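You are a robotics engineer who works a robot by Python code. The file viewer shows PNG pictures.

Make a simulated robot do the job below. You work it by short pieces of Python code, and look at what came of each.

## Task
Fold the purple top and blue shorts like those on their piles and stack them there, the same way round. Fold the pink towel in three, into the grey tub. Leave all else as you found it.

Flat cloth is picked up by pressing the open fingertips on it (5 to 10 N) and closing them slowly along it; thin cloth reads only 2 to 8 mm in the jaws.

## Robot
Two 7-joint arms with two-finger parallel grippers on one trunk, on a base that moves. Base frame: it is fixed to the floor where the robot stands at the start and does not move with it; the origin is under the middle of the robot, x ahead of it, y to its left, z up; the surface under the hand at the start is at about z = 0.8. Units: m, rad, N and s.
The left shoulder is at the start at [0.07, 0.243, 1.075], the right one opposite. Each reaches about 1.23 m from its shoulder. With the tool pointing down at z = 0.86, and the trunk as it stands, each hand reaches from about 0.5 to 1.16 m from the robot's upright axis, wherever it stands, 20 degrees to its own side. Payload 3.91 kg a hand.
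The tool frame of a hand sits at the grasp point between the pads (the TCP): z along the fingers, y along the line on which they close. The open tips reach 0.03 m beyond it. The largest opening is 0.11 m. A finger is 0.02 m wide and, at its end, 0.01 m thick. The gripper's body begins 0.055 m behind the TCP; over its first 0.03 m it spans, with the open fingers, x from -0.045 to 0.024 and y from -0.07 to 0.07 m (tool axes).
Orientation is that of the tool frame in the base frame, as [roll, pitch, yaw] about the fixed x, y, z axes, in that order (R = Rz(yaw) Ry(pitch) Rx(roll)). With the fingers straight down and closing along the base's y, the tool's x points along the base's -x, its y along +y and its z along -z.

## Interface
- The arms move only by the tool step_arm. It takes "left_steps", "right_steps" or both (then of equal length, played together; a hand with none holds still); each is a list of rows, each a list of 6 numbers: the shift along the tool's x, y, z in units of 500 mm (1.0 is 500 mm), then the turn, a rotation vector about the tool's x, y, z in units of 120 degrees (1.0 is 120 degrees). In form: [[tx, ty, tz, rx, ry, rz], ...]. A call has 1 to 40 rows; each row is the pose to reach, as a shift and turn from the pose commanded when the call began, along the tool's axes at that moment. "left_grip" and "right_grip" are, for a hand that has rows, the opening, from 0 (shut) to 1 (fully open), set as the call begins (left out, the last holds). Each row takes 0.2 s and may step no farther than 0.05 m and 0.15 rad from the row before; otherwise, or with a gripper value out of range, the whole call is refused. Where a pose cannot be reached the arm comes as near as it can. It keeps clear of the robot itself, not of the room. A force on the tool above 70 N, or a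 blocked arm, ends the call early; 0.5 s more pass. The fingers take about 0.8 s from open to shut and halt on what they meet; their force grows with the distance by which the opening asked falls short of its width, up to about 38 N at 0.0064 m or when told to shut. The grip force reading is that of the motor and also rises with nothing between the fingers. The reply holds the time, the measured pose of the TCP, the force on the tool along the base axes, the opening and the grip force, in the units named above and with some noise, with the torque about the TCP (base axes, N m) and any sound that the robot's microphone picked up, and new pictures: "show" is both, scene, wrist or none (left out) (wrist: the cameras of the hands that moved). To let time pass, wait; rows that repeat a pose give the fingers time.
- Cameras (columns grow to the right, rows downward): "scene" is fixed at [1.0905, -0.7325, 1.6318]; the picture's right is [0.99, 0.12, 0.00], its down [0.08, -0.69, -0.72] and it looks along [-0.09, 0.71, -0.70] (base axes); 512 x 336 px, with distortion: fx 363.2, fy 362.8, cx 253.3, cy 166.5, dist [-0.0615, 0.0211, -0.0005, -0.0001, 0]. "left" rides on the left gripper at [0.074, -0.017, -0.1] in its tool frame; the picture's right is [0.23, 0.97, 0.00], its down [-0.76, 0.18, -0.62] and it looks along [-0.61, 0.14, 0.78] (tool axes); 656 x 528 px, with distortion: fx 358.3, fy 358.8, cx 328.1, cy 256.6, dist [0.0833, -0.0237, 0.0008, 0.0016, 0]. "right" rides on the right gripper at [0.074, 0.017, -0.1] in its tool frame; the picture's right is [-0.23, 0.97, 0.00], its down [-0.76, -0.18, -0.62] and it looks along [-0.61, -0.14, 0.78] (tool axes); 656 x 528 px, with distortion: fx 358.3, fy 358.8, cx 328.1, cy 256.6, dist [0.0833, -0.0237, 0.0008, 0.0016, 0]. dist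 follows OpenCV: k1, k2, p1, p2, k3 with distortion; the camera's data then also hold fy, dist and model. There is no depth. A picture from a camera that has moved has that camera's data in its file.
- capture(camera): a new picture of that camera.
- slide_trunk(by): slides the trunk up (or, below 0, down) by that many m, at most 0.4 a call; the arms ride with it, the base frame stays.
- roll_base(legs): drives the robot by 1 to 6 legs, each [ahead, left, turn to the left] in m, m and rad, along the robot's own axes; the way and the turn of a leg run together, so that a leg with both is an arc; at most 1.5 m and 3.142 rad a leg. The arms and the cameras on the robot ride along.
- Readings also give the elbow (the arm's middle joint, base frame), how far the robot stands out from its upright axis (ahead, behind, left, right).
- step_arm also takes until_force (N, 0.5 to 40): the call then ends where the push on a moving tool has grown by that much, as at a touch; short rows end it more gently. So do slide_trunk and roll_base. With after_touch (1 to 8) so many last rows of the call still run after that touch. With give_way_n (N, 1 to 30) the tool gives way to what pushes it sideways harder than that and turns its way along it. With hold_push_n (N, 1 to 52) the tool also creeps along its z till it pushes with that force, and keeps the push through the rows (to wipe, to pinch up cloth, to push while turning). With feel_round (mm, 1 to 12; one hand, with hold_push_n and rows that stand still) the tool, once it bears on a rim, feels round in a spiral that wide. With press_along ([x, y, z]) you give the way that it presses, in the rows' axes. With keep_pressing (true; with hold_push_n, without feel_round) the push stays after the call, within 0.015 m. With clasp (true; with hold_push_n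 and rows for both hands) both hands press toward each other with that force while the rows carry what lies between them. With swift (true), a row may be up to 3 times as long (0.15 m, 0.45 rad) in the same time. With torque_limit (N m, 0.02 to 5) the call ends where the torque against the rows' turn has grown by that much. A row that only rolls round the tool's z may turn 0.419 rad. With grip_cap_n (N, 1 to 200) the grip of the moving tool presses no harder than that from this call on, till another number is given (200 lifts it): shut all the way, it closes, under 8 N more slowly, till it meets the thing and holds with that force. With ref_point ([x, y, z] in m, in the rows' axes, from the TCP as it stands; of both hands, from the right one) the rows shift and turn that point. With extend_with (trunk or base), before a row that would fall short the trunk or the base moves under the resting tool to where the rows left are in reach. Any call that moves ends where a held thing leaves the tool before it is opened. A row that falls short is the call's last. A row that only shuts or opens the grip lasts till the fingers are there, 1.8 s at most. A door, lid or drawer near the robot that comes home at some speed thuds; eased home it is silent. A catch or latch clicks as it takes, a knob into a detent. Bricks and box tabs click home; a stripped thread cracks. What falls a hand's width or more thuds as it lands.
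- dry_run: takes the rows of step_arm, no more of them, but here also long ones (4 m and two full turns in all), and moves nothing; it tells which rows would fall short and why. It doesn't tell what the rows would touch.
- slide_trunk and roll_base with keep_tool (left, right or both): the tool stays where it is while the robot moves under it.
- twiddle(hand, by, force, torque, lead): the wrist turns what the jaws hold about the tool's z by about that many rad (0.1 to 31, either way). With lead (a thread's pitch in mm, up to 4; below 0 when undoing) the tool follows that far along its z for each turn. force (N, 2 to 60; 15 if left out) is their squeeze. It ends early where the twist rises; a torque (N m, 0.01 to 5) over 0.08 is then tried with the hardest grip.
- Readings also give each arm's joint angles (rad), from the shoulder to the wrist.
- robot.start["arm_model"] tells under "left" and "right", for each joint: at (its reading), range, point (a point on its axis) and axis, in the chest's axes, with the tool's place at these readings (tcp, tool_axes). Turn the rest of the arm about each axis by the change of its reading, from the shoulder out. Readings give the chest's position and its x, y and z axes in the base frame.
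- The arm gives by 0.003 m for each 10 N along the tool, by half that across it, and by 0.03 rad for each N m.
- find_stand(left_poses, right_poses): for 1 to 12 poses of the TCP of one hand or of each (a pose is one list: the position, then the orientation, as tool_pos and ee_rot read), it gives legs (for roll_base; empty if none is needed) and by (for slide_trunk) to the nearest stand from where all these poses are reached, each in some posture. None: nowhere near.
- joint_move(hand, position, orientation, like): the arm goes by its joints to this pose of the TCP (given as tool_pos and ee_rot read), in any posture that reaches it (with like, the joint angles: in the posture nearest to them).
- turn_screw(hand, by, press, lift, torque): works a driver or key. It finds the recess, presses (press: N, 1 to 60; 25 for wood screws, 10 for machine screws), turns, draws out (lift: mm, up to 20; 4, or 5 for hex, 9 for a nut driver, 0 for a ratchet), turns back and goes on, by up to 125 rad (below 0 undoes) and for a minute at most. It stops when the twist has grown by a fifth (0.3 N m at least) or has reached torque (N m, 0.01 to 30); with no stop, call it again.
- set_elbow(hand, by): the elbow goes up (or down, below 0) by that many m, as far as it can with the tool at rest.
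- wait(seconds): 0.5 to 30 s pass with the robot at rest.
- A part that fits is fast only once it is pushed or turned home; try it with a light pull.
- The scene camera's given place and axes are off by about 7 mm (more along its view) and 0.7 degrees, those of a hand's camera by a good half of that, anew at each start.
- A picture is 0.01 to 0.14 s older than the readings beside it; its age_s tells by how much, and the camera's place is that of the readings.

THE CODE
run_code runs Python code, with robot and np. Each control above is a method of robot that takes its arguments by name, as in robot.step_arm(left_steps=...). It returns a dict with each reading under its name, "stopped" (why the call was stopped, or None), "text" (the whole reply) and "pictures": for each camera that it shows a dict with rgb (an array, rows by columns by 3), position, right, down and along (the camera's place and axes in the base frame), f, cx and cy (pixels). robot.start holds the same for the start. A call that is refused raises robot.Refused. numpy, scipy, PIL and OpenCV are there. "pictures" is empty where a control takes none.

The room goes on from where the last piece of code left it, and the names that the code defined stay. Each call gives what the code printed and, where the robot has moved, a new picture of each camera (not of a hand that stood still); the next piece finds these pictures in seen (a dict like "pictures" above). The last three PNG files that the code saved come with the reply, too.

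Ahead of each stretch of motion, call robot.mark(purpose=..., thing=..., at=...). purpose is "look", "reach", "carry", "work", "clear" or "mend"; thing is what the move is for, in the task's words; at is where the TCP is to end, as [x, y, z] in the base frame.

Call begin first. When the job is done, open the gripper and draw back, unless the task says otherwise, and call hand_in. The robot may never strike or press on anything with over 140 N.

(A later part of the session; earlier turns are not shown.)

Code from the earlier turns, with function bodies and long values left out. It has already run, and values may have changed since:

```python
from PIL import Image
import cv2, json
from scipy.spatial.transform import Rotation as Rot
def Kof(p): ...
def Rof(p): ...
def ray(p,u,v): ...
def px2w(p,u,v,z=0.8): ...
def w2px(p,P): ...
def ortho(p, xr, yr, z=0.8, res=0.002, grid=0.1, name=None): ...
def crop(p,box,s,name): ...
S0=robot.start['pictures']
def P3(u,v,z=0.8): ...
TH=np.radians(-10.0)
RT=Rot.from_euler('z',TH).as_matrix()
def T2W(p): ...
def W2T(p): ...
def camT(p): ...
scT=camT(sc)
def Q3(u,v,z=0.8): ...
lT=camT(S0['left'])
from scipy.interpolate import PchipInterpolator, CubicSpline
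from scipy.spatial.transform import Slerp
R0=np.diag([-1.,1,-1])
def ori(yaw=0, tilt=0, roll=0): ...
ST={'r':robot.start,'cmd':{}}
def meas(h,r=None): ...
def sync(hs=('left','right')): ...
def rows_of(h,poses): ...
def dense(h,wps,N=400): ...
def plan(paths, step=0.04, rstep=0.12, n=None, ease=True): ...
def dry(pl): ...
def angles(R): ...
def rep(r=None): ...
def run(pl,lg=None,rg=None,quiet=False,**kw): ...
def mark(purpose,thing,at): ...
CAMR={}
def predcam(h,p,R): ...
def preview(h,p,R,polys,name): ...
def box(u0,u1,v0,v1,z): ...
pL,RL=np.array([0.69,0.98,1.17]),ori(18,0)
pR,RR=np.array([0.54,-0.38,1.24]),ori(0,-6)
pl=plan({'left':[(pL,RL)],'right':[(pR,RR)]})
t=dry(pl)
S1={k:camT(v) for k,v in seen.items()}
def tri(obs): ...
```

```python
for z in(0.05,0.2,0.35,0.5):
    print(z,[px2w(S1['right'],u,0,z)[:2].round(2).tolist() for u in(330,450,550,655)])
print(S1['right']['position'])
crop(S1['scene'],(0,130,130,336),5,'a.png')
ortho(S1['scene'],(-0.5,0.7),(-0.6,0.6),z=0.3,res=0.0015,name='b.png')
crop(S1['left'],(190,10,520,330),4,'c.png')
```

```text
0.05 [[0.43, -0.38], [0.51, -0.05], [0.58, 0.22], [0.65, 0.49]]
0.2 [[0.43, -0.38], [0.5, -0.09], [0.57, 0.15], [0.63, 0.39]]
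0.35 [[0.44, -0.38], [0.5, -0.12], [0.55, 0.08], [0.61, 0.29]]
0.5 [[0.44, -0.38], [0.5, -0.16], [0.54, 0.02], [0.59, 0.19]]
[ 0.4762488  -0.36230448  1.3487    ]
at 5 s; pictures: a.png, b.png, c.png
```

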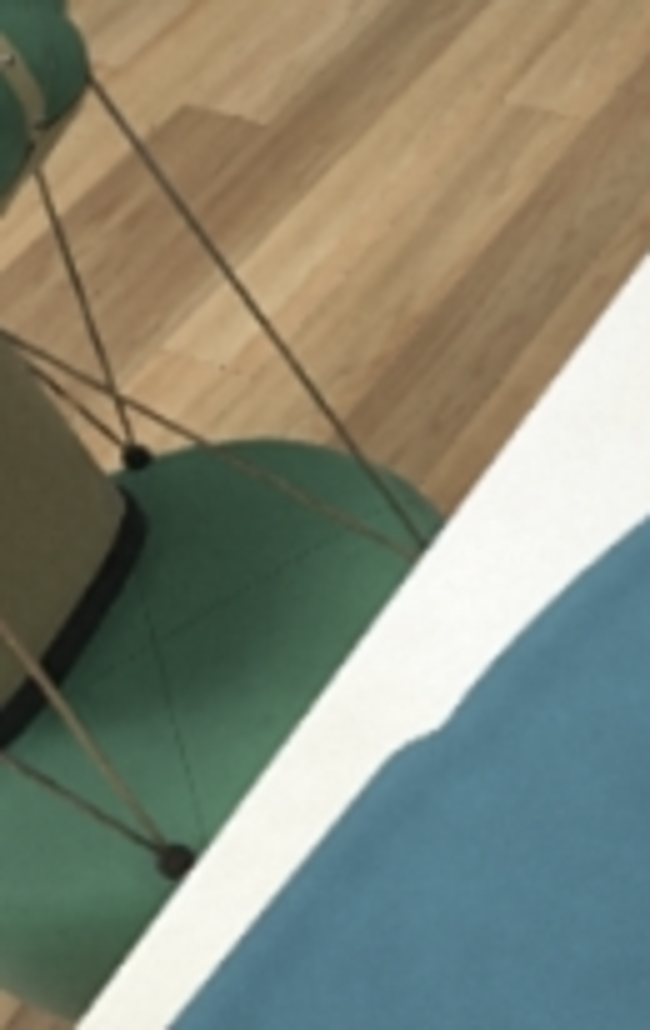

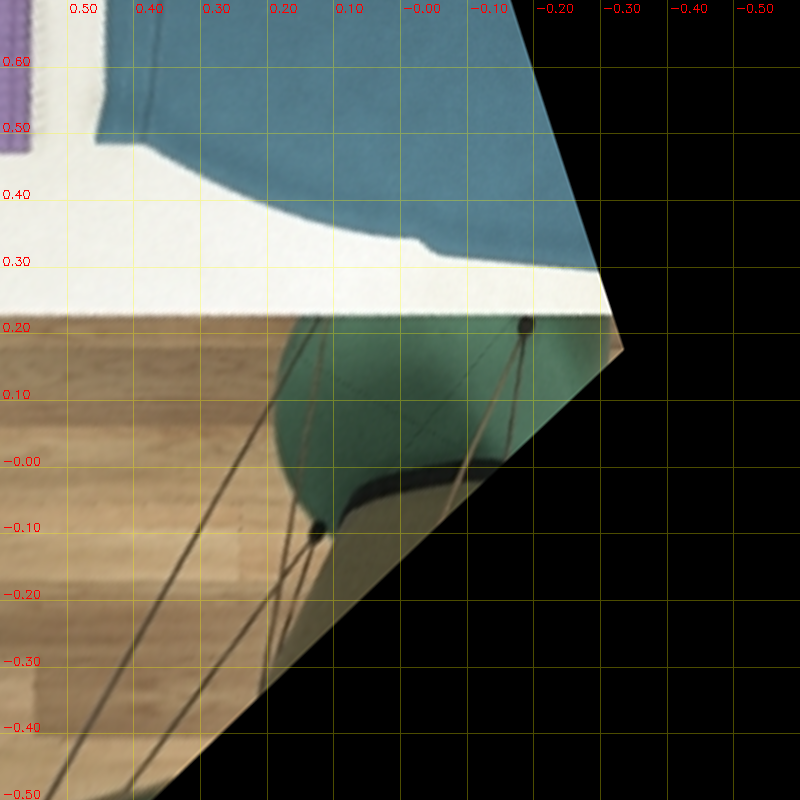

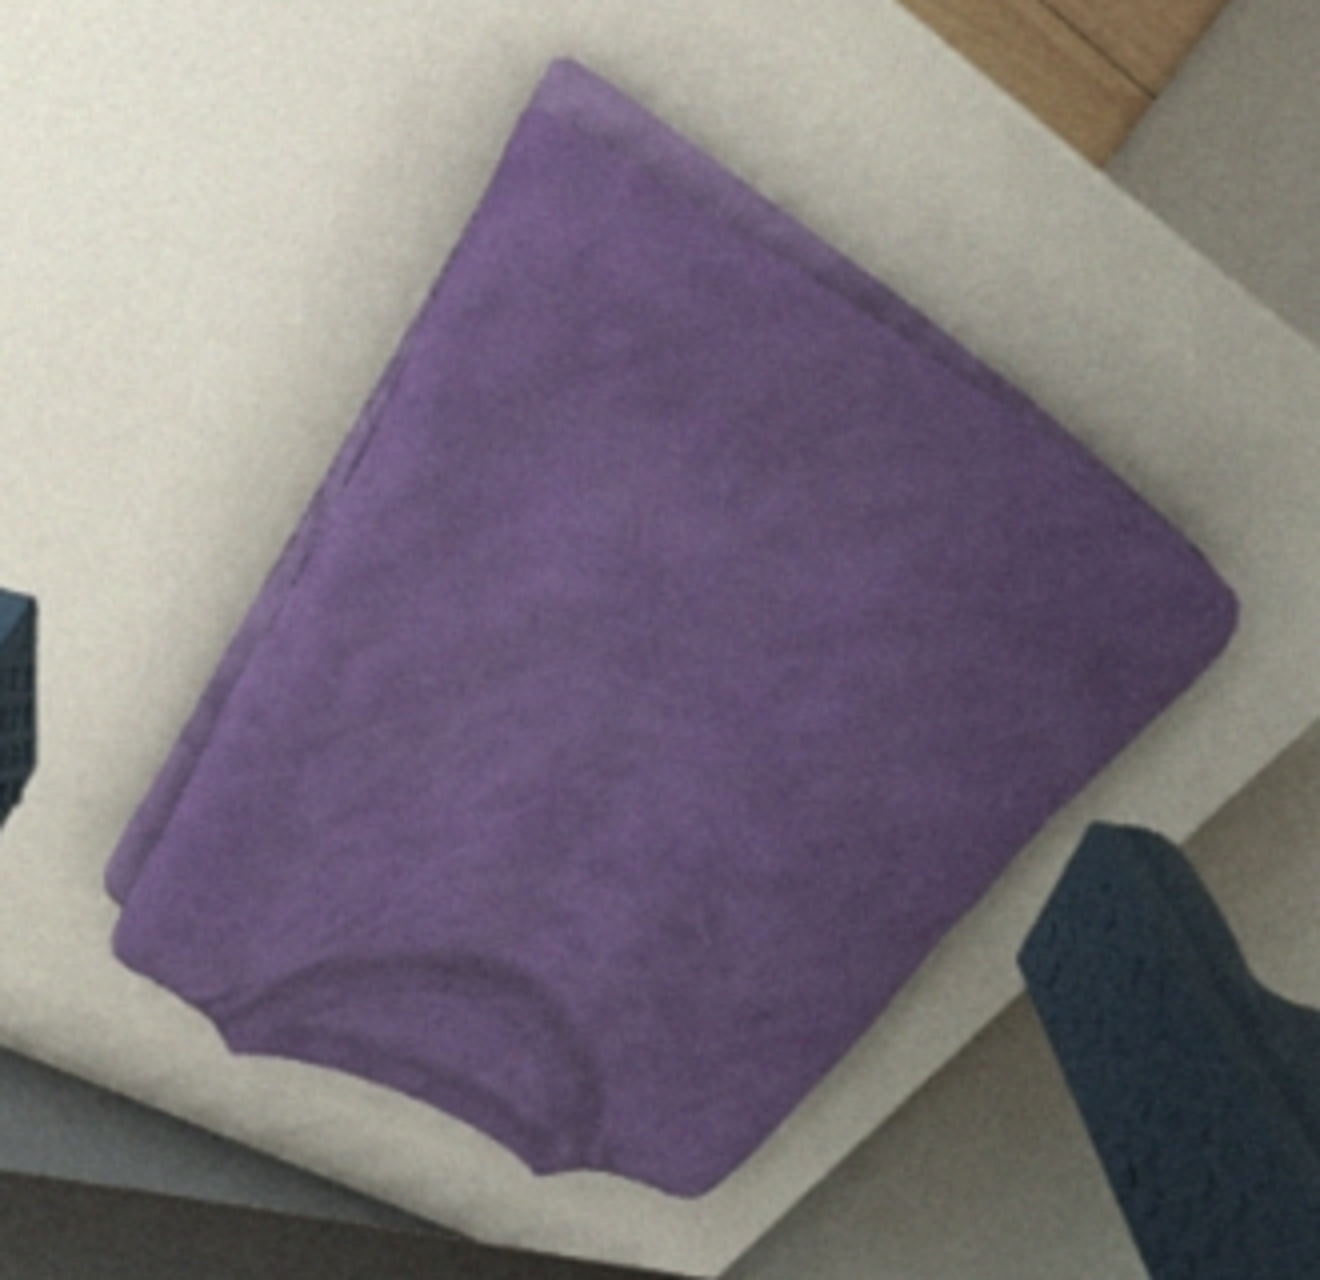

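```python
from scipy.optimize import least_squares
AM=robot.start['arm_model']
def fk(h,q):
    m=AM[h]; R=np.eye(3); t=np.zeros(3); pts=[]
    for i in range(7):
        p=np.array(m['point'][i]); a=np.array(m['axis'][i]); a=a/np.linalg.norm(a)
        pts.append(R@p+t)
        Ri=Rot.from_rotvec(a*(q[i]-m['at'][i])).as_matrix()
        t=t+R@(p-Ri@p); R=R@Ri
    return R@np.array(m['tcp'])+t, R@np.array(m['tool_axes']).T, pts
def chest(base,cz=1.074):
    Rb=Rot.from_euler('z',base[2],degrees=True).as_matrix()
    return np.array([base[0],base[1],cz])+Rb@np.array([0.01,0,0]), Rb@Rot.from_euler('y',0.0094).as_matrix()
def ik(h,p,R,base,q0,cz=1.074):
    c,Rc=chest(base,cz); pl=Rc.T@(np.array(p)-c); Rl=Rc.T@R
    lo,hi=np.array(AM[h]['range']).T; lo=lo+0.03; hi=hi-0.03
    q0=np.clip(q0,lo+1e-3,hi-1e-3)
    def f(q):
        a,b,_=fk(h,q); return np.r_[(a-pl)*10,Rot.from_matrix(b.T@Rl).as_rotvec()*3,(q-q0)*0.02]
    s=least_squares(f,q0,bounds=(lo,hi),max_nfev=60)
    a,b,pts=fk(h,s.x)
    return s.x,np.linalg.norm(a-pl),Rot.from_matrix(b.T@Rl).magnitude(),Rc@pts[3]+c
def chain(h,poses,base,q0=None,cz=1.074):
    q=np.array(q0 if q0 is not None else robot.start[h+'_joint angles'])
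    for p,R in poses:
        q,e,er,el=ik(h,p,R,base,q,cz)
        print(' ',h,np.round(p,2),angles(R),'err %.3f %.2f'%(e,er),'elb',el.round(2),'q',q.round(2))
    return q
print(fk('left',ST['r']['left_joint angles'])[0]+[0.01,0,1.074],ST['r']['left_tool_pos'])
for base in [(0.22,0.42,0),(0.26,0.42,0)]:
    print(base)
    chain('left',[((0.8,0.65,0.95),ori(-45)),((0.655,0.65,0.83),ori(-90)),((0.865,0.65,1.02),ori(-90)),((1.07,0.65,0.84),ori(-90,0,-35)),((1.345,0.645,0.83),ori(-90)),((1.135,0.645,1.02),ori(-90)),((0.93,0.645,0.84),ori(-90,0,35))],base)
    chain('right',[((0.8,0.16,0.95),ori(-45)),((0.77,0.16,0.83),ori(-90)),((0.865,0.16,0.92),ori(-90)),((0.96,0.16,0.84),ori(-90,0,-35)),((1.23,0.16,0.83),ori(-90)),((1.135,0.16,0.92),ori(-90)),((1.04,0.16,0.84),ori(-90,0,35))],base)
print(ori(-90,0,35)[:,2])
```

```text
[0.8394343  0.84592917 1.18451888] [0.8488, 0.8466, 1.1695]
(0.22, 0.42, 0)
  left [0.8  0.65 0.95] [-45.   0.   0.] err 0.000 0.00 elb [0.6  1.11 1.11] q [ 1.68  1.03 -1.55  2.26  1.69 -1.62  0.44]
  left [0.66 0.65 0.83] [-90.   0.   0.] err 0.028 0.06 elb [0.56 1.13 1.06] q [ 1.53  1.11 -1.68  2.48  1.5  -1.51 -0.19]
  left [0.86 0.65 1.02] [-90.   0.   0.] err 0.000 0.00 elb [0.63 1.08 1.14] q [ 1.75  0.96 -1.51  2.08  1.76 -1.7  -0.43]
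  left [1.07 0.65 0.84] [-90.   0. -35.] err 0.000 0.00 elb [0.76 0.92 1.04] q [ 1.5   0.57 -1.6   1.23  1.92 -1.97 -0.85]
  left [1.34 0.64 0.83] [-90.   0.   0.] err 0.010 0.02 elb [0.83 0.65 1.05] q [ 1.52  0.05 -1.62  0.15  1.61 -1.49 -1.48]
  left [1.14 0.64 1.02] [-90.   0.   0.] err 0.000 0.00 elb [0.74 0.95 1.15] q [ 1.74  0.63 -1.58  1.36  1.69 -1.68 -0.83]
  left [0.93 0.64 0.84] [-90.   0.  35.] err 0.000 0.00 elb [0.61 1.1  1.03] q [ 1.45  1.   -1.6   2.2   0.85 -1.31 -0.26]
  right [0.8  0.16 0.95] [-45.   0.   0.] err 0.000 0.00 elb [ 0.58 -0.28  1.07] q [ 1.55  1.08 -1.4   2.25 -1.48  1.7  -1.18]
  right [0.77 0.16 0.83] [-90.   0.   0.] err 0.000 0.00 elb [ 0.56 -0.29  1.03] q [ 1.38  1.12 -1.48  2.32 -1.69  1.57 -0.37]
  right [0.86 0.16 0.92] [-90.   0.   0.] err 0.000 0.00 elb [ 0.6  -0.26  1.06] q [ 1.5   1.02 -1.41  2.12 -1.55  1.67 -0.48]
  right [0.96 0.16 0.84] [-90.   0. -35.] err 0.000 0.00 elb [ 0.7  -0.17  1.01] q [ 1.4   0.77 -1.47  1.59 -1.23  1.97 -0.67]
  right [1.23 0.16 0.83] [-90.   0.   0.] err 0.000 0.00 elb [ 0.78 -0.05  1.04] q [ 1.5   0.51 -1.54  1.03 -1.63  1.54 -1.05]
  right [1.14 0.16 0.92] [-90.   0.   0.] err 0.000 0.00 elb [ 0.73 -0.14  1.08] q [ 1.57  0.68 -1.51  1.39 -1.58  1.64 -0.86]
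  right [1.04 0.16 0.84] [-90.   0.  35.] err 0.000 0.00 elb [ 0.63 -0.24  1.01] q [ 1.38  0.95 -1.49  1.95 -2.24  1.23 -0.47]
(0.26, 0.42, 0)
  left [0.8  0.65 0.95] [-45.   0.   0.] err 0.000 0.00 elb [0.62 1.12 1.11] q [ 1.69  1.06 -1.55  2.34  1.7  -1.62  0.5 ]
  left [0.66 0.65 0.83] [-90.   0.   0.] err 0.056 0.12 elb [0.61 1.13 1.05] q [ 1.51  1.1  -1.68  2.48  1.54 -1.52 -0.19]
  left [0.86 0.65 1.02] [-90.   0.   0.] err 0.000 0.00 elb [0.65 1.1  1.14] q [ 1.76  0.99 -1.5   2.17  1.78 -1.7  -0.38]
  left [1.07 0.65 0.84] [-90.   0. -35.] err 0.000 0.00 elb [0.78 0.96 1.04] q [ 1.49  0.64 -1.6   1.37  1.95 -1.94 -0.78]
  left [1.34 0.64 0.83] [-90.   0.   0.] err 0.000 0.00 elb [0.86 0.77 1.06] q [ 1.55  0.26 -1.69  0.59  1.66 -1.49 -1.25]
  left [1.14 0.64 1.02] [-90.   0.   0.] err 0.000 0.00 elb [0.76 0.98 1.17] q [ 1.78  0.69 -1.64  1.49  1.73 -1.65 -0.77]
  left [0.93 0.64 0.84] [-90.   0.  35.] err 0.000 0.00 elb [0.64 1.11 1.05] q [ 1.5   1.03 -1.68  2.29  0.84 -1.32 -0.19]
  right [0.8  0.16 0.95] [-45.   0.   0.] err 0.000 0.00 elb [ 0.6  -0.29  1.08] q [ 1.55  1.12 -1.4   2.34 -1.46  1.69 -1.13]
  right [0.77 0.16 0.83] [-90.   0.   0.] err 0.000 0.00 elb [ 0.58 -0.3   1.03] q [ 1.38  1.16 -1.49  2.41 -1.7   1.56 -0.32]
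  right [0.86 0.16 0.92] [-90.   0.   0.] err 0.000 0.00 elb [ 0.63 -0.28  1.06] q [ 1.5   1.06 -1.41  2.21 -1.54  1.67 -0.43]
  right [0.96 0.16 0.84] [-90.   0. -35.] err 0.000 0.00 elb [ 0.72 -0.2   1.01] q [ 1.39  0.83 -1.47  1.7  -1.21  1.94 -0.62]
  right [1.23 0.16 0.83] [-90.   0.   0.] err 0.000 0.00 elb [ 0.8  -0.09  1.04] q [ 1.49  0.59 -1.53  1.19 -1.63  1.54 -0.97]
  right [1.14 0.16 0.92] [-90.   0.   0.] err 0.000 0.00 elb [ 0.75 -0.16  1.08] q [ 1.57  0.74 -1.5   1.52 -1.58  1.64 -0.8 ]
  right [1.04 0.16 0.84] [-90.   0.  35.] err 0.000 0.00 elb [ 0.65 -0.25  1.01] q [ 1.37  0.99 -1.49  2.04 -2.26  1.26 -0.42]
[ 5.73576436e-01  1.27359553e-16 -8.19152044e-01]
at 5 s; pictures: none, as the robot has not moved
```

```python
def base():
    b=ST['r']['robot x, y, heading']; p=W2T([b[0],b[1],0]); return np.array([p[0],p[1],np.degrees(b[2]-TH)])
def leg(tu,tv,th):
    b=base(); a=np.radians(b[2]); d=np.array([tu-b[0],tv-b[1]])
    d=np.array([[np.cos(a),np.sin(a)],[-np.sin(a),np.cos(a)]])@d
    t=np.radians(th-b[2])
    if abs(t)>1e-3:
        V=np.array([[np.sin(t)/t,-(1-np.cos(t))/t],[(1-np.cos(t))/t,np.sin(t)/t]]); d=np.linalg.solve(V,d)
    return [float(d[0]),float(d[1]),float(t)]
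def drive(tu,tv,th,**kw):
    r=robot.roll_base(legs=[leg(tu,tv,th)],**kw); ST['r']=r; sync(); rep(r); return r
mark('reach','purple top',(0.655,0.65,0.83))
r=drive(0.15,0.42,0,keep_tool='left'); print(r['text'])
```

```text
t 14.2 stopped None base [0.154 0.425] -0.0 out [0.61, 0.27, 0.86, 0.85] chest z 1.0741
  left [0.691  0.9872 1.1701] [18.1  0.2  0.2] F [-0.1  0.2  0.2] w 0.11 gf 0.1 elb [0.29 1.2  1.14] q [ 2.34  1.46 -1.8   1.98  1.87 -2.02  0.9 ]
  right [ 0.618  -0.0416  1.2411] [-9.7 -6.  -0.3] F [-0.2  0.3  0.2] w 0.11 gf 0.1 elb [ 0.28 -0.34  1.23] q [ 2.94  1.33 -2.3   2.09 -0.92  2.02 -2.17]
t: 14.2
left_tool_pos: [0.8519, 0.8522, 1.1701]
left_ee_rot: [3.138, 0.003, -3.0]
left_contact_force: [-0.1, 0.2, 0.2]
left_ft_torque: [-0.02, -0.01, 0.0]
left_grip_width: 0.11
left_finger_force: 0.1
left_joint angles: [2.339, 1.459, -1.798, 1.984, 1.873, -2.019, 0.895]
left_elbow: [0.497, 1.132, 1.135]
right_tool_pos: [0.6014, -0.1483, 1.2411]
right_ee_rot: [-3.136, -0.105, 2.798]
right_contact_force: [-0.1, 0.3, 0.2]
right_ft_torque: [-0.04, -0.01, 0.0]
right_grip_width: 0.11
right_finger_force: 0.1
right_joint angles: [2.943, 1.326, -2.304, 2.087, -0.925, 2.023, -2.175]
right_elbow: [0.218, -0.379, 1.225]
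trunk travel left (down, up): [-0.52, 0.42]
robot x, y, heading: [0.2252, 0.3922, -0.175]
stands out: [0.61, 0.27, 0.86, 0.85]
chest position: [0.2288, 0.3911, 1.0741]
chest axes: [[0.9854, -0.1699, -0.0053], [0.1699, 0.9855, -0.0005], [0.0053, -0.0004, 1.0]]
at 14 s; pictures: scene, right, left
```

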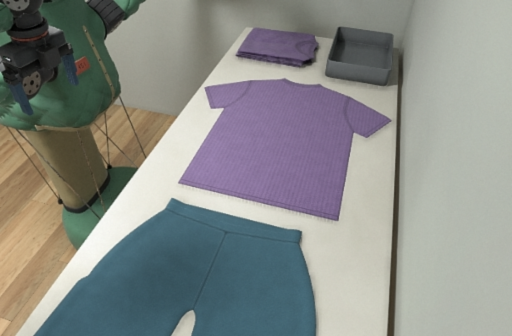

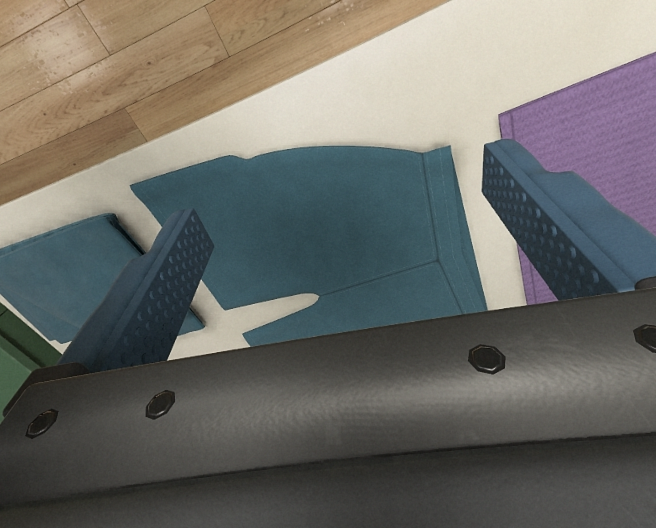

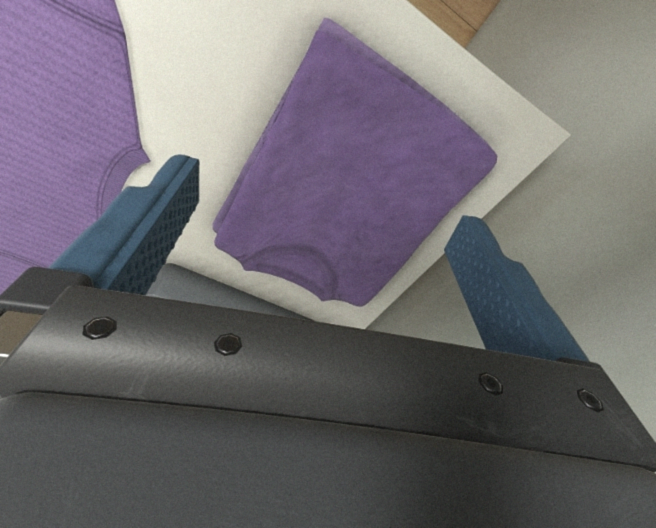

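```python
S2={k:camT(v) for k,v in seen.items()}
print('hemN',px2w(S2['right'],499,114,0.803).round(3),tri([(S2['right'],499,114),(S2['scene'],178,182.3)]))
print('waistN',tri([(S2['right'],451,145),(S2['scene'],172,197.7)]))
print('shorts hem near',tri([(S2['right'],131,185),(S1['right'],338,152)]))
print('shorts pile waist corner',tri([(S2['right'],205,326),(S1['right'],343.5,310)]))
print('shorts pile fold corner',tri([(S2['right'],113,214),(S1['right'],305.5,178.5)]))
gL=np.array([0.680,0.642,0.885]); gR=np.array([0.780,0.166,0.885])
pl=plan({'left':[((0.685,0.72,0.98),ori(-35)),(gL,ori(-58))],'right':[((0.745,0.125,0.99),ori(-70)),(gR,ori(-90))]}); t=dry(pl); print(len(pl['left']),t)
if 'fall short' not in t:
    mark('reach','purple top',(0.68,0.642,0.83))
    r=run(pl,lg=0.41,rg=0.41)
```

```text
hemN [0.748 0.149 0.803] (array([0.74780202, 0.14869236, 0.80207724]), [0.001, 0.001])
waistN (array([0.76177695, 0.07915831, 0.80923893]), [0.0006, 0.0006])
shorts hem near (array([ 0.63401492, -0.39845992,  0.80956651]), [0.0007, 0.0007])
shorts pile waist corner (array([ 0.92831211, -0.45053079,  0.82187815]), [0.0009, 0.0009])
shorts pile fold corner (array([ 0.66277164, -0.45637958,  0.81289384]), [0.0013, 0.0013])
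15 every row is in reach
t 18.4 stopped None base [0.154 0.425] -0.0 out [0.69, 0.27, 0.77, 0.76] chest z 1.0742
  left [0.6788 0.642  0.8859] [-58.    0.1  -0.1] F [-0.2 -0.1  0.1] w 0.0447 gf 0.1 elb [0.52 1.11 1.17] q [ 1.92  1.02 -1.95  2.4   1.63 -1.38  0.32]
  right [0.7804 0.1667 0.8859] [-90.   -0.1  -0.1] F [0.1 0.3 0.1] w 0.0454 gf 0.0 elb [ 0.52 -0.24  1.22] q [ 2.09  0.97 -2.18  2.18 -1.43  1.27 -0.47]
  * left joints allow a turn about the tool's z of [3.316, -2.618]
  * right joints allow a turn about the tool's z of [3.491, -2.443]
at 18 s; pictures: scene, right, left
```

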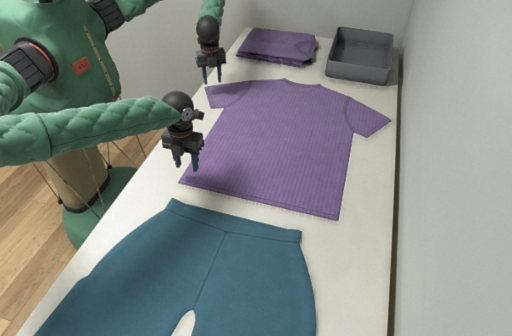

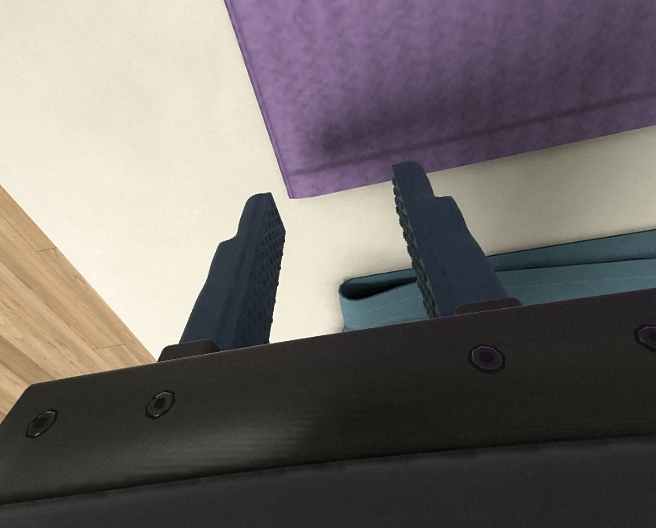

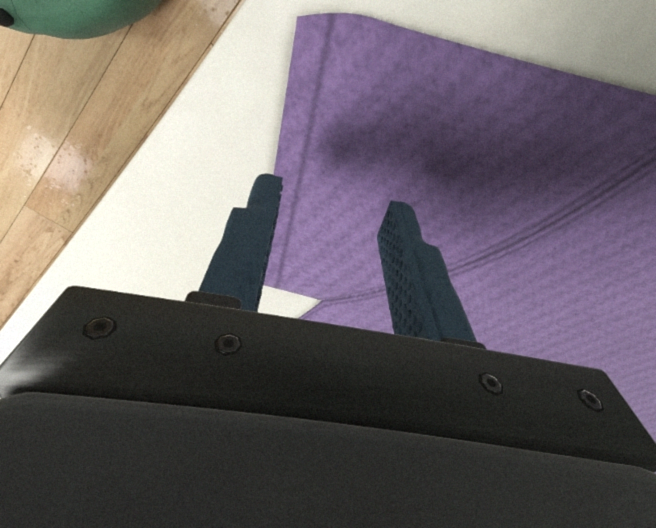

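```python
def foot(c,p,R,w,z=0.803,col=(255,255,0),img=None):
    img=c['rgb'].copy() if img is None else img
    for s in(-1,1):
        q=np.array([np.array(p)+R@np.array([x,s*y,0.03]) for x,y in((-.01,w/2),(.01,w/2),(.01,w/2+.01),(-.01,w/2+.01))])
        if z is not None: q[:,2]=z
        cv2.polylines(img,[w2px(c,q).round().astype(np.int32)],True,col,1)
    return img
def snap(): return {k:camT(v) for k,v in seen.items()}
S3=snap(); ims=[]
for h in('left','right'):
    p,R=meas(h); im=foot(S3[h],p,R,0.045); im=foot(S3[h],p,R,0.045,z=None,col=(255,0,0),img=im); ims.append(im[:340])
Image.fromarray(np.vstack(ims)).resize((984,1020),Image.BICUBIC).save('a.png')
print(px2w(S3['left'],297,16,0.803).round(3),px2w(S3['left'],320,301,0.803).round(3),px2w(S3['right'],290,199,0.803).round(3))
print('tip',tri([(S3['left'],297,16),(lT,609,46)]))
print('pit',tri([(S3['left'],320,301),(lT,378,150)]))
print('hem',tri([(S3['right'],290,199),(S2['right'],499,114)]))
```

```text
[0.629 0.673 0.803] [0.755 0.558 0.803] [0.753 0.145 0.803]
tip (array([0.62881045, 0.67391562, 0.80664859]), [0.0002, 0.0002])
pit (array([0.7540291 , 0.56072382, 0.80614583]), [0.0012, 0.0012])
hem (array([0.75081817, 0.14730286, 0.80344013]), [0.0034, 0.0034])
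at 18 s; pictures: a.png
```

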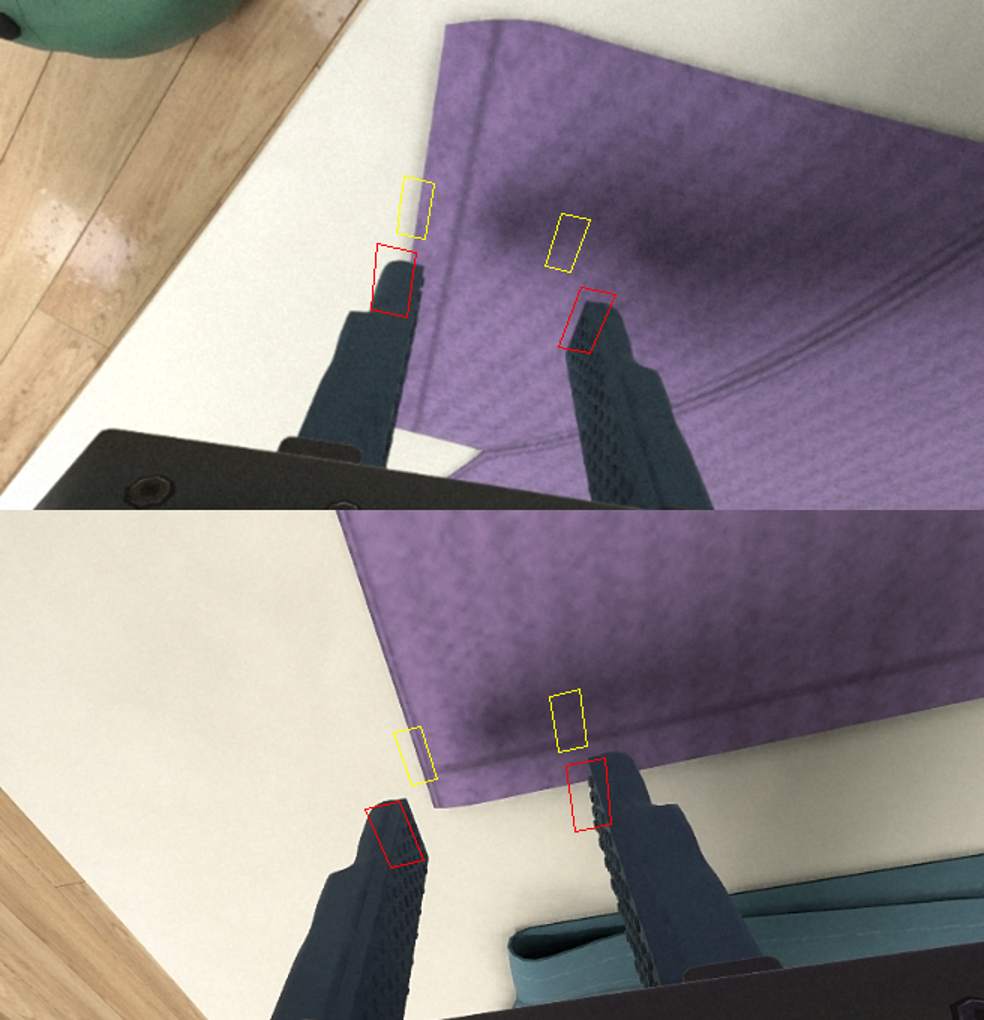

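```python
def still(hs,n): return {h:[ST['cmd'][h]]*n for h in hs}
B=('left','right')
pl=plan({'left':[((0.676,0.657,0.843),ori(-58))],'right':[((0.782,0.168,0.843),ori(-90))]})
r=run(pl,quiet=True)
r=run(still(B,6),hold_push_n=7); print(r['text'][:300])
```

```text
t 21.4 stopped None base [0.154 0.425] -0.0 out [0.69, 0.27, 0.78, 0.76] chest z 1.0743
  left [0.6753 0.6572 0.8327] [-58.    0.2  -0.1] F [-0.1 -0.3  3.8] w 0.0447 gf 0.0 elb [0.51 1.12 1.14] q [ 1.84  1.05 -2.    2.4   1.52 -1.34  0.31]
  right [0.7827 0.1687 0.832 ] [-90.   -0.1   0.1] F [0.1 0.2 6. ] w 0.0454 gf 0.0 elb [ 0.54 -0.24  1.18] q [ 1.97  0.97 -2.15  2.17 -1.53  1.24 -0.44]
  * left_mean force [-0.15, -0.19, 0.96]
  * right_mean force [0.0, 0.26, 1.57]
  * left joints allow a turn about the tool's z of [3.316, -2.618]
  * right joints allow a turn about the tool's z of [3.491, -2.443]
t: 21.4
left_tool_pos: [0.7792, 0.5299, 0.8327]
left_ee_rot: [-3.14, 0.004, 1.955]
left_contact_force: [-0.2, -0.3, 3.8]
left_mean force: [-0.15, -0.19, 0.96]
left_ft_torque: [0.01, 0.01, 0.0]
left_grip_width: 0.0447
left_finger_force: 0.0
left_joint angles: [1.843, 1.047, -1.997, 2.396, 1.518, -1.3
at 21 s; pictures: scene, right, left
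```

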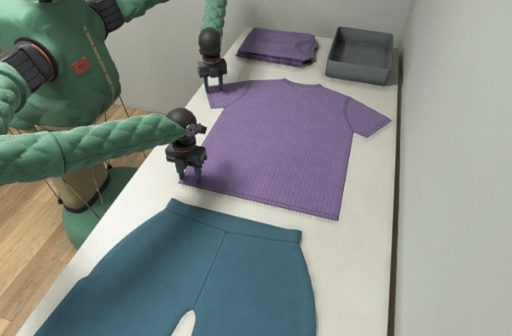

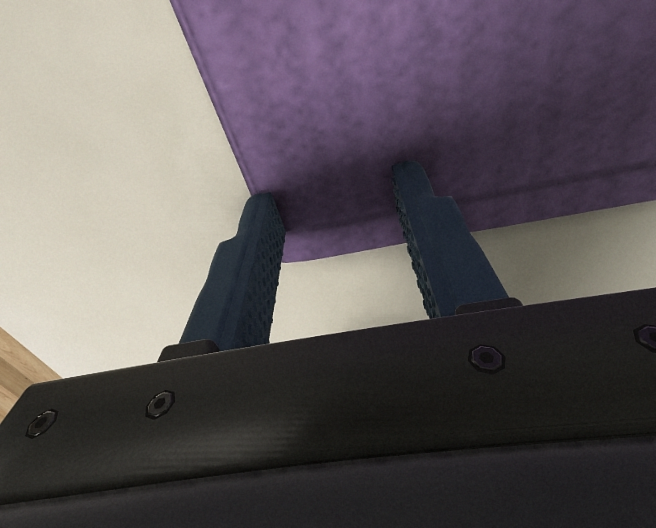

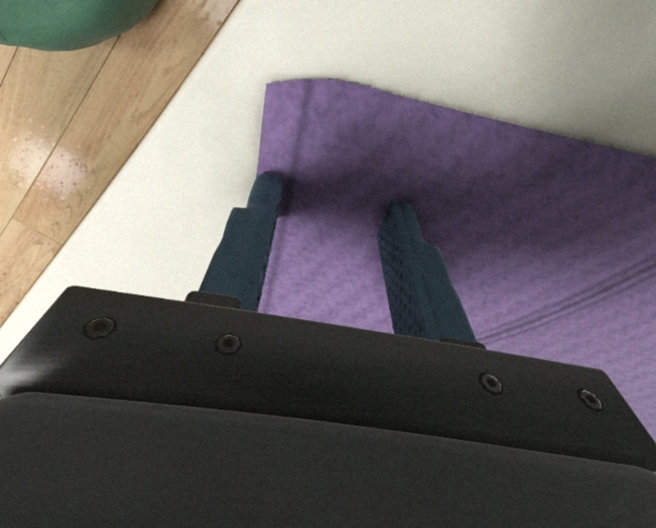

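```python
r=run(still(B,3),hold_push_n=7)
r=run(still(B,7),lg=0,rg=0,hold_push_n=7,grip_cap_n=7.5)
```

```text
t 22.1 stopped None base [0.154 0.425] -0.0 out [0.69, 0.27, 0.78, 0.76] chest z 1.0743
  left [0.6754 0.6571 0.8325] [-58.    0.1  -0.1] F [0.3 0.7 6.1] w 0.0447 gf 0.0 elb [0.51 1.12 1.14] q [ 1.84  1.04 -2.    2.4   1.52 -1.34  0.31]
  right [0.7828 0.1687 0.8318] [-90.   -0.1   0.1] F [-1.  -0.2 10.3] w 0.0454 gf 0.1 elb [ 0.54 -0.24  1.18] q [ 1.97  0.97 -2.15  2.16 -1.53  1.24 -0.44]
  * left_mean force [0.28, 0.66, 5.94]
  * right_mean force [-0.22, 0.24, 6.47]
  * left joints allow a turn about the tool's z of [3.316, -2.618]
  * right joints allow a turn about the tool's z of [3.491, -2.443]
t 26.7 stopped None base [0.154 0.425] -0.0 out [0.69, 0.27, 0.78, 0.76] chest z 1.0742
  left [0.6753 0.6567 0.8326] [-58.1   0.2   0.1] F [-0.8  0.8  6.8] w 0.0048 gf 8.2 elb [0.51 1.12 1.14] q [ 1.84  1.04 -1.99  2.4   1.52 -1.34  0.31]
  right [0.7829 0.1687 0.8321] [-90.1  -0.    0.3] F [-1.1  0.2  6.3] w 0.0052 gf 5.2 elb [ 0.54 -0.24  1.18] q [ 1.96  0.97 -2.14  2.17 -1.53  1.24 -0.44]
  * left_mean force [-0.64, 0.76, 6.98]
  * right_mean force [-0.79, 0.59, 6.99]
  * left joints allow a turn about the tool's z of [3.316, -2.618]
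  * right joints allow a turn about the tool's z of [3.491, -2.443]
at 27 s; pictures: scene, right, left
```

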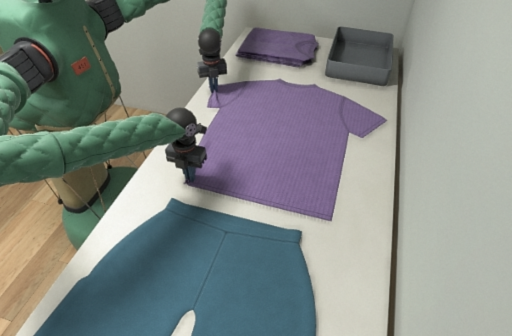

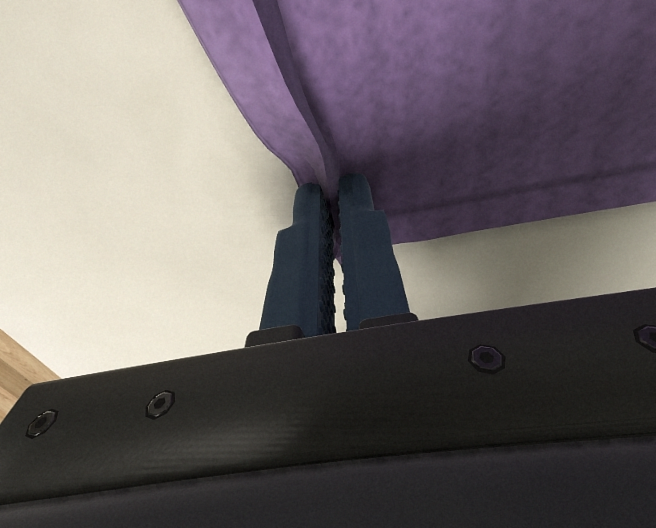

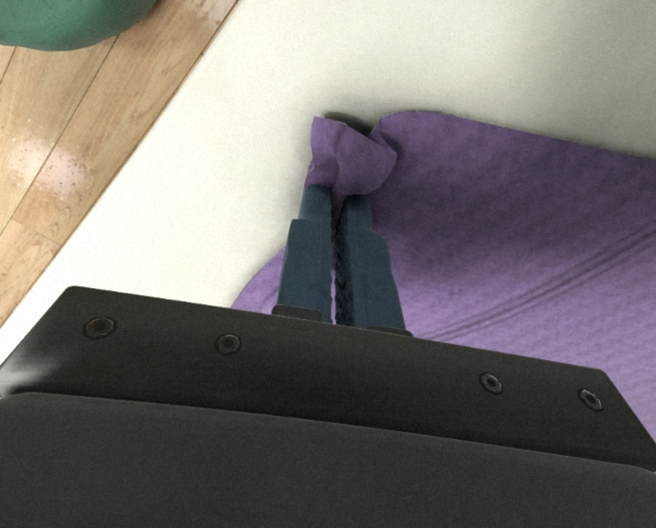

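```python
S4=snap()
a=ortho(S1['scene'],(0.55,1.45),(0.05,0.95),z=0.803,res=0.00125,grid=0.05)
b=ortho(S4['scene'],(0.55,1.45),(0.05,0.95),z=0.803,res=0.00125,grid=0.05)
Image.fromarray(np.hstack([a,b])).save('a.png')
```

```text
at 27 s; pictures: a.png
```

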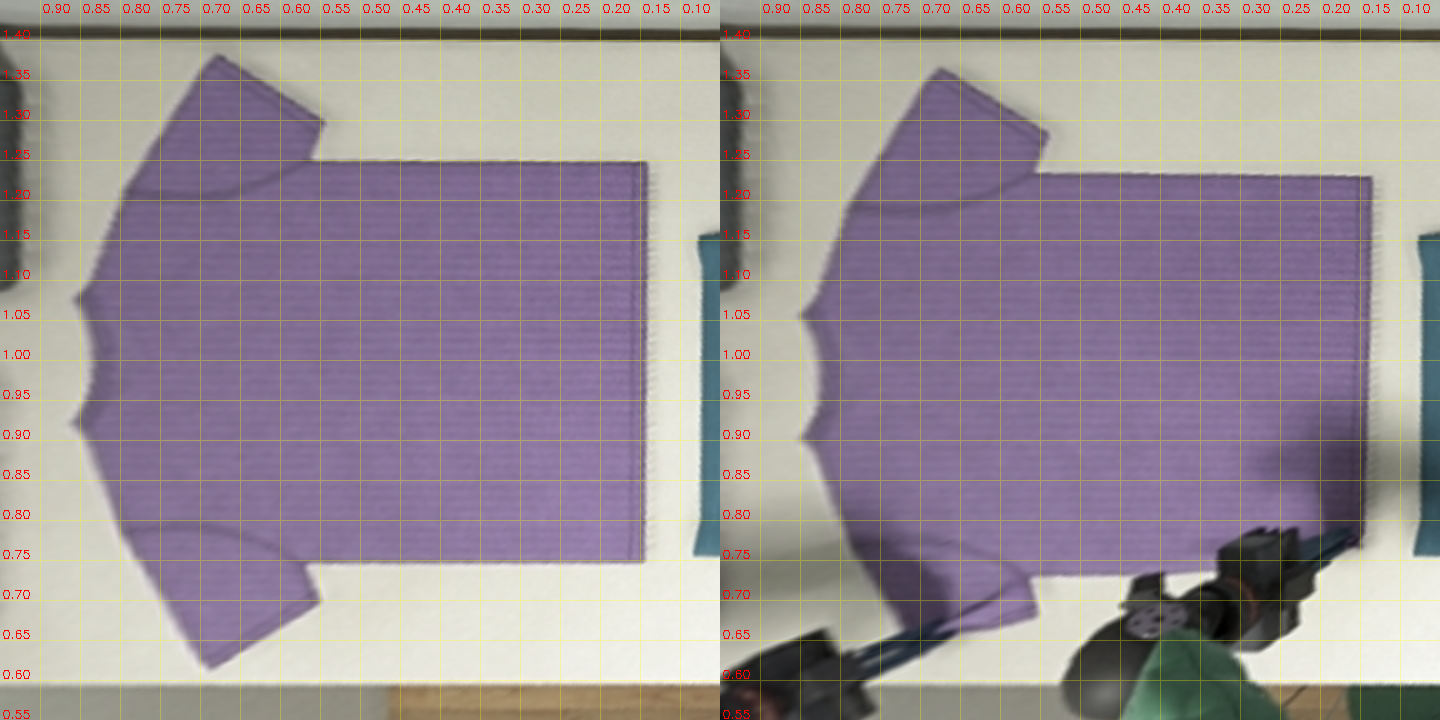

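```python
def tip(h):
    p,R=ST['cmd'][h]; return p+0.03*R[:,2]
def lean(yaw,axis,ang):
    # tool straight down at this yaw, then turned by ang (deg) about a level axis
    return Rot.from_rotvec(np.array(axis,float)/np.linalg.norm(axis)*np.radians(ang)).as_matrix()@ori(yaw)
def atF(F,R): return (np.array(F,float)-0.03*R[:,2],R)
def arc(h,end,peak,Rend,n=8,pw=1.0):
    F0=tip(h); Ra=ST['cmd'][h][1]; end=np.array(end,float)
    sl=Slerp([0,1],Rot.from_matrix(np.array([Ra,Rend]))); out=[]
    for i in range(1,n+1):
        a=np.pi*i/n; s=(1-np.cos(a))/2
        F=F0+(end-F0)*s; F[2]+=peak*max(np.sin(a),0)**pw
        out.append(atF(F,sl(i/n).as_matrix()))
    return out
RLe=lean(-118,(0,1,0),38); RRe=lean(-90,(0,1,0),40)
print(RLe[:,2],RRe[:,2])
pl=plan({'left':arc('left',(1.015,0.657,0.826),0.135,RLe,pw=1.3),'right':arc('right',(0.912,0.169,0.820),0.052,RRe)},step=0.028,rstep=0.09)
t=dry(pl); print(len(pl['left']),t)
if 'fall short' not in t:
    mark('work','purple top',pl['left'][-1][0])
    r=run(pl,lg=0,rg=0,grip_cap_n=200)
```

```text
[-0.61566148  0.         -0.78801075] [-0.64278761  0.         -0.76604444]
20 every row is in reach
t 31.3 stopped None base [0.154 0.425] -0.0 out [1.07, 0.27, 0.56, 0.65] chest z 1.0746
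  left [1.0335 0.6572 0.8461] [-123.5   19.7  -33.4] F [-0.4 -0.4  0.3] w 0.0035 gf 37.9 elb [0.71 0.9  1.1 ] q [ 1.65  0.5  -1.87  1.12  2.11 -1.92 -1.44]
  right [0.931  0.1681 0.8394] [-89.9  -0.3 -40.1] F [-1.2 -0.   0. ] w 0.0036 gf 37.8 elb [ 0.67 -0.12  1.16] q [ 1.79  0.66 -2.08  1.47 -0.9   1.75 -0.88]
  * left joints allow a turn about the tool's z of [1.571, -4.712]
  * right joints allow a turn about the tool's z of [4.014, -2.269]
at 31 s; pictures: scene, right, left
```

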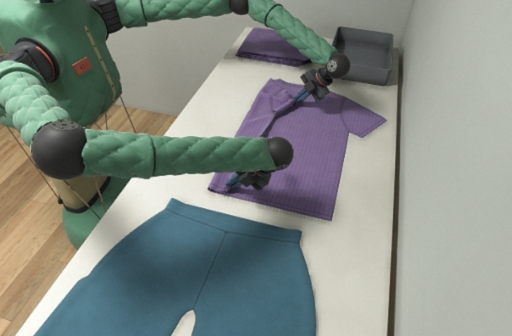

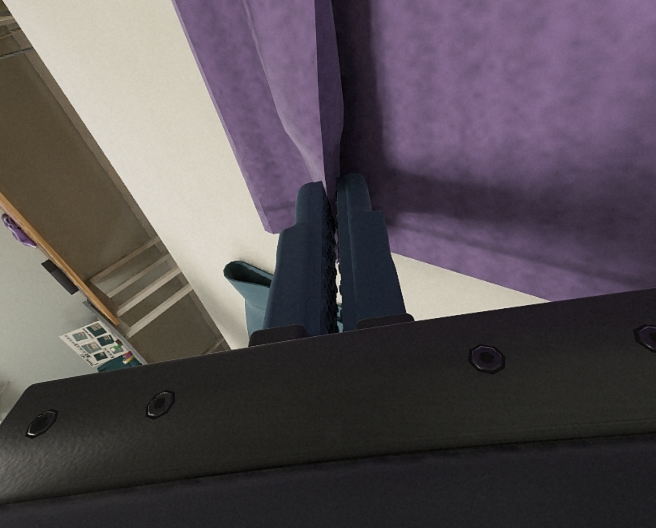

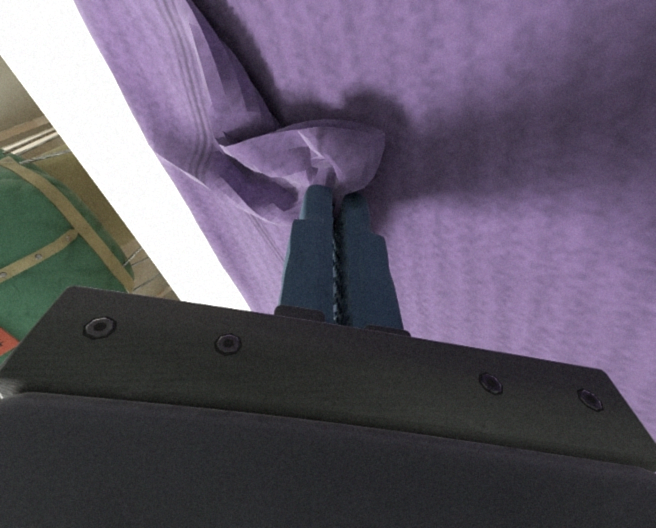

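```python
S5=snap()
ortho(S5['scene'],(0.7,1.45),(0.05,0.95),z=0.806,res=0.0008,grid=0.05,name='a.png')
crop(S5['scene'],(195,60,395,230),6,'b.png')
print(px2w(S5['right'],265,232,0.803).round(3),px2w(S5['right'],174,0,0.803).round(3))
print(px2w(S5['left'],160,157,0.806).round(3),px2w(S5['left'],75,0,0.806).round(3),px2w(S5['left'],250,310,0.806).round(3))
```

```text
[0.833 0.123 0.803] [0.837 0.244 0.803]
[0.841 0.656 0.806] [0.85  0.747 0.806] [0.846 0.493 0.806]
at 31 s; pictures: a.png, b.png
```

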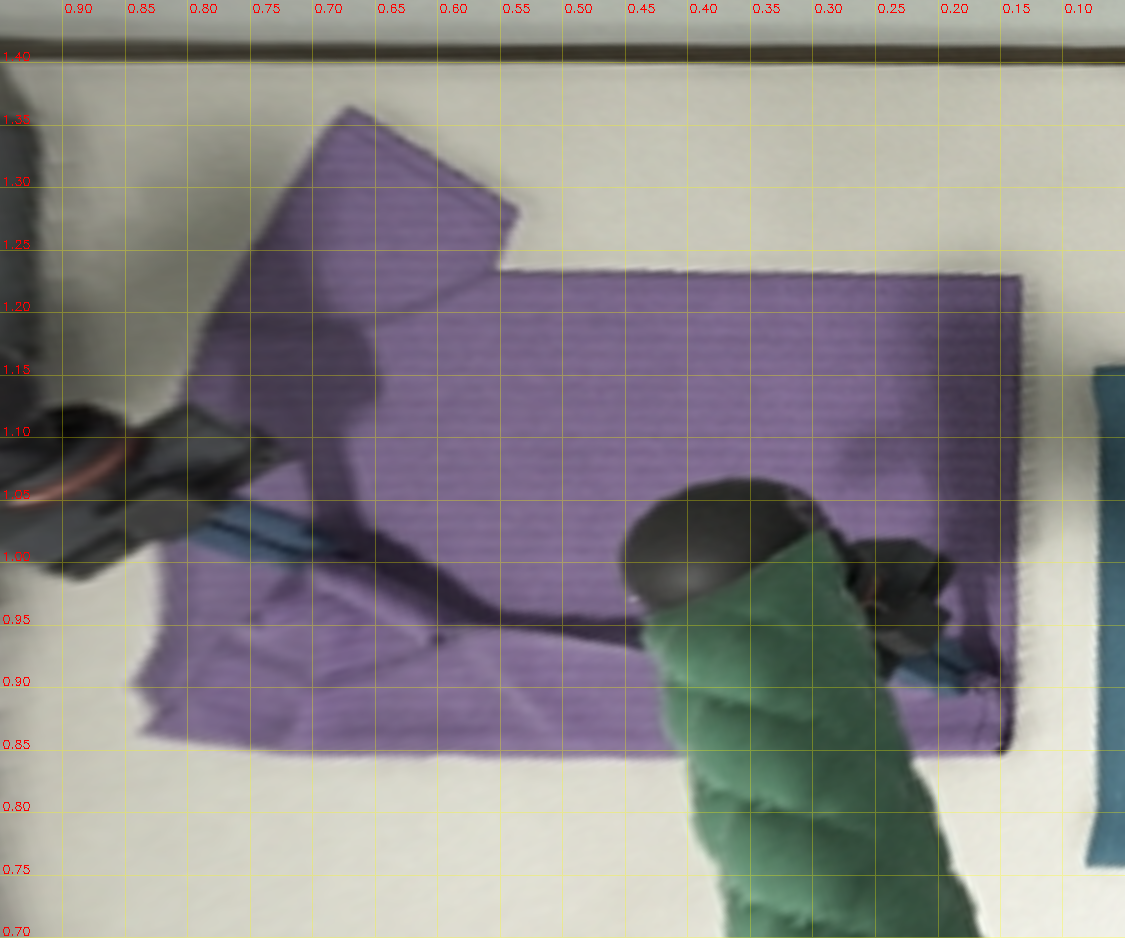

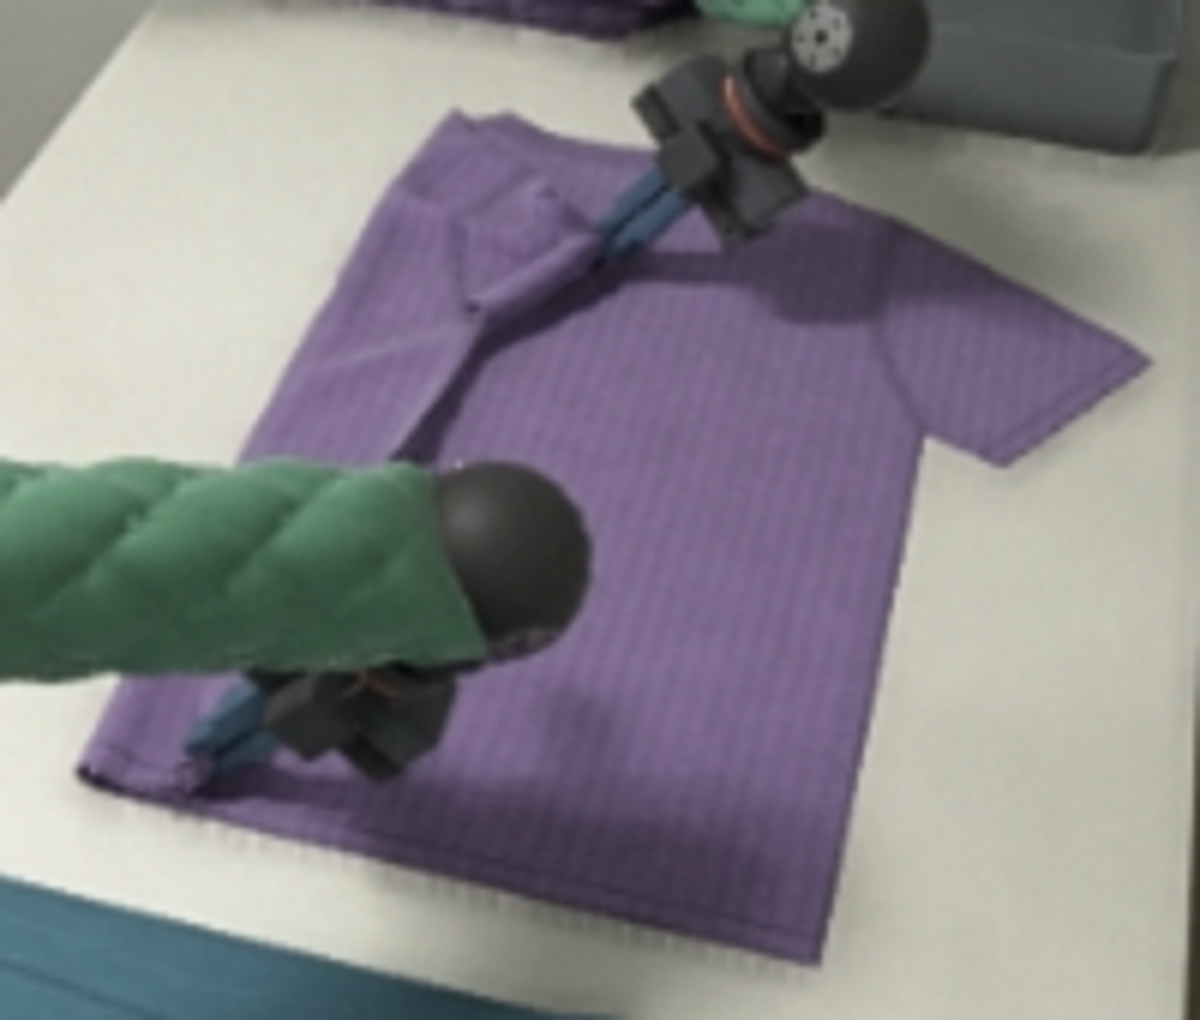

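```python
pl={}
for h in B:
    p,R=ST['cmd'][h]
    pl[h]=[(p+np.array(d),R) for d in [(0,0,0.002),(0.002,0,0.005),(0.010,0,0.008),(0.025,0,0.014),(0.045,0,0.028),(0.06,0,0.05),(0.065,0,0.07)]]
print(dry(pl))
mark('clear','purple top',pl['left'][-1][0])
r=run(pl,lg=0.25,rg=0.25)
S6=snap(); crop(S6['scene'],(195,60,395,230),6,'b.png')
```

```text
every row is in reach
t 34.1 stopped None base [0.154 0.425] -0.0 out [1.13, 0.27, 0.49, 0.6] chest z 1.0738
  left [1.0996 0.6568 0.9164] [-123.8   20.1  -33. ] F [-0.2 -0.4  0.3] w 0.0274 gf 0.0 elb [0.73 0.82 1.15] q [ 1.76  0.34 -2.06  0.83  2.26 -1.99 -1.62]
  right [0.9956 0.1694 0.9093] [-89.9  -0.2 -40.4] F [-1.2 -0.2  0. ] w 0.0276 gf 0.0 elb [ 0.69 -0.08  1.18] q [ 1.83  0.57 -2.06  1.26 -0.85  1.89 -0.95]
  * left joints allow a turn about the tool's z of [1.222, -4.712]
  * right joints allow a turn about the tool's z of [4.189, -2.094]
at 34 s; pictures: scene, right, left, b.png
```

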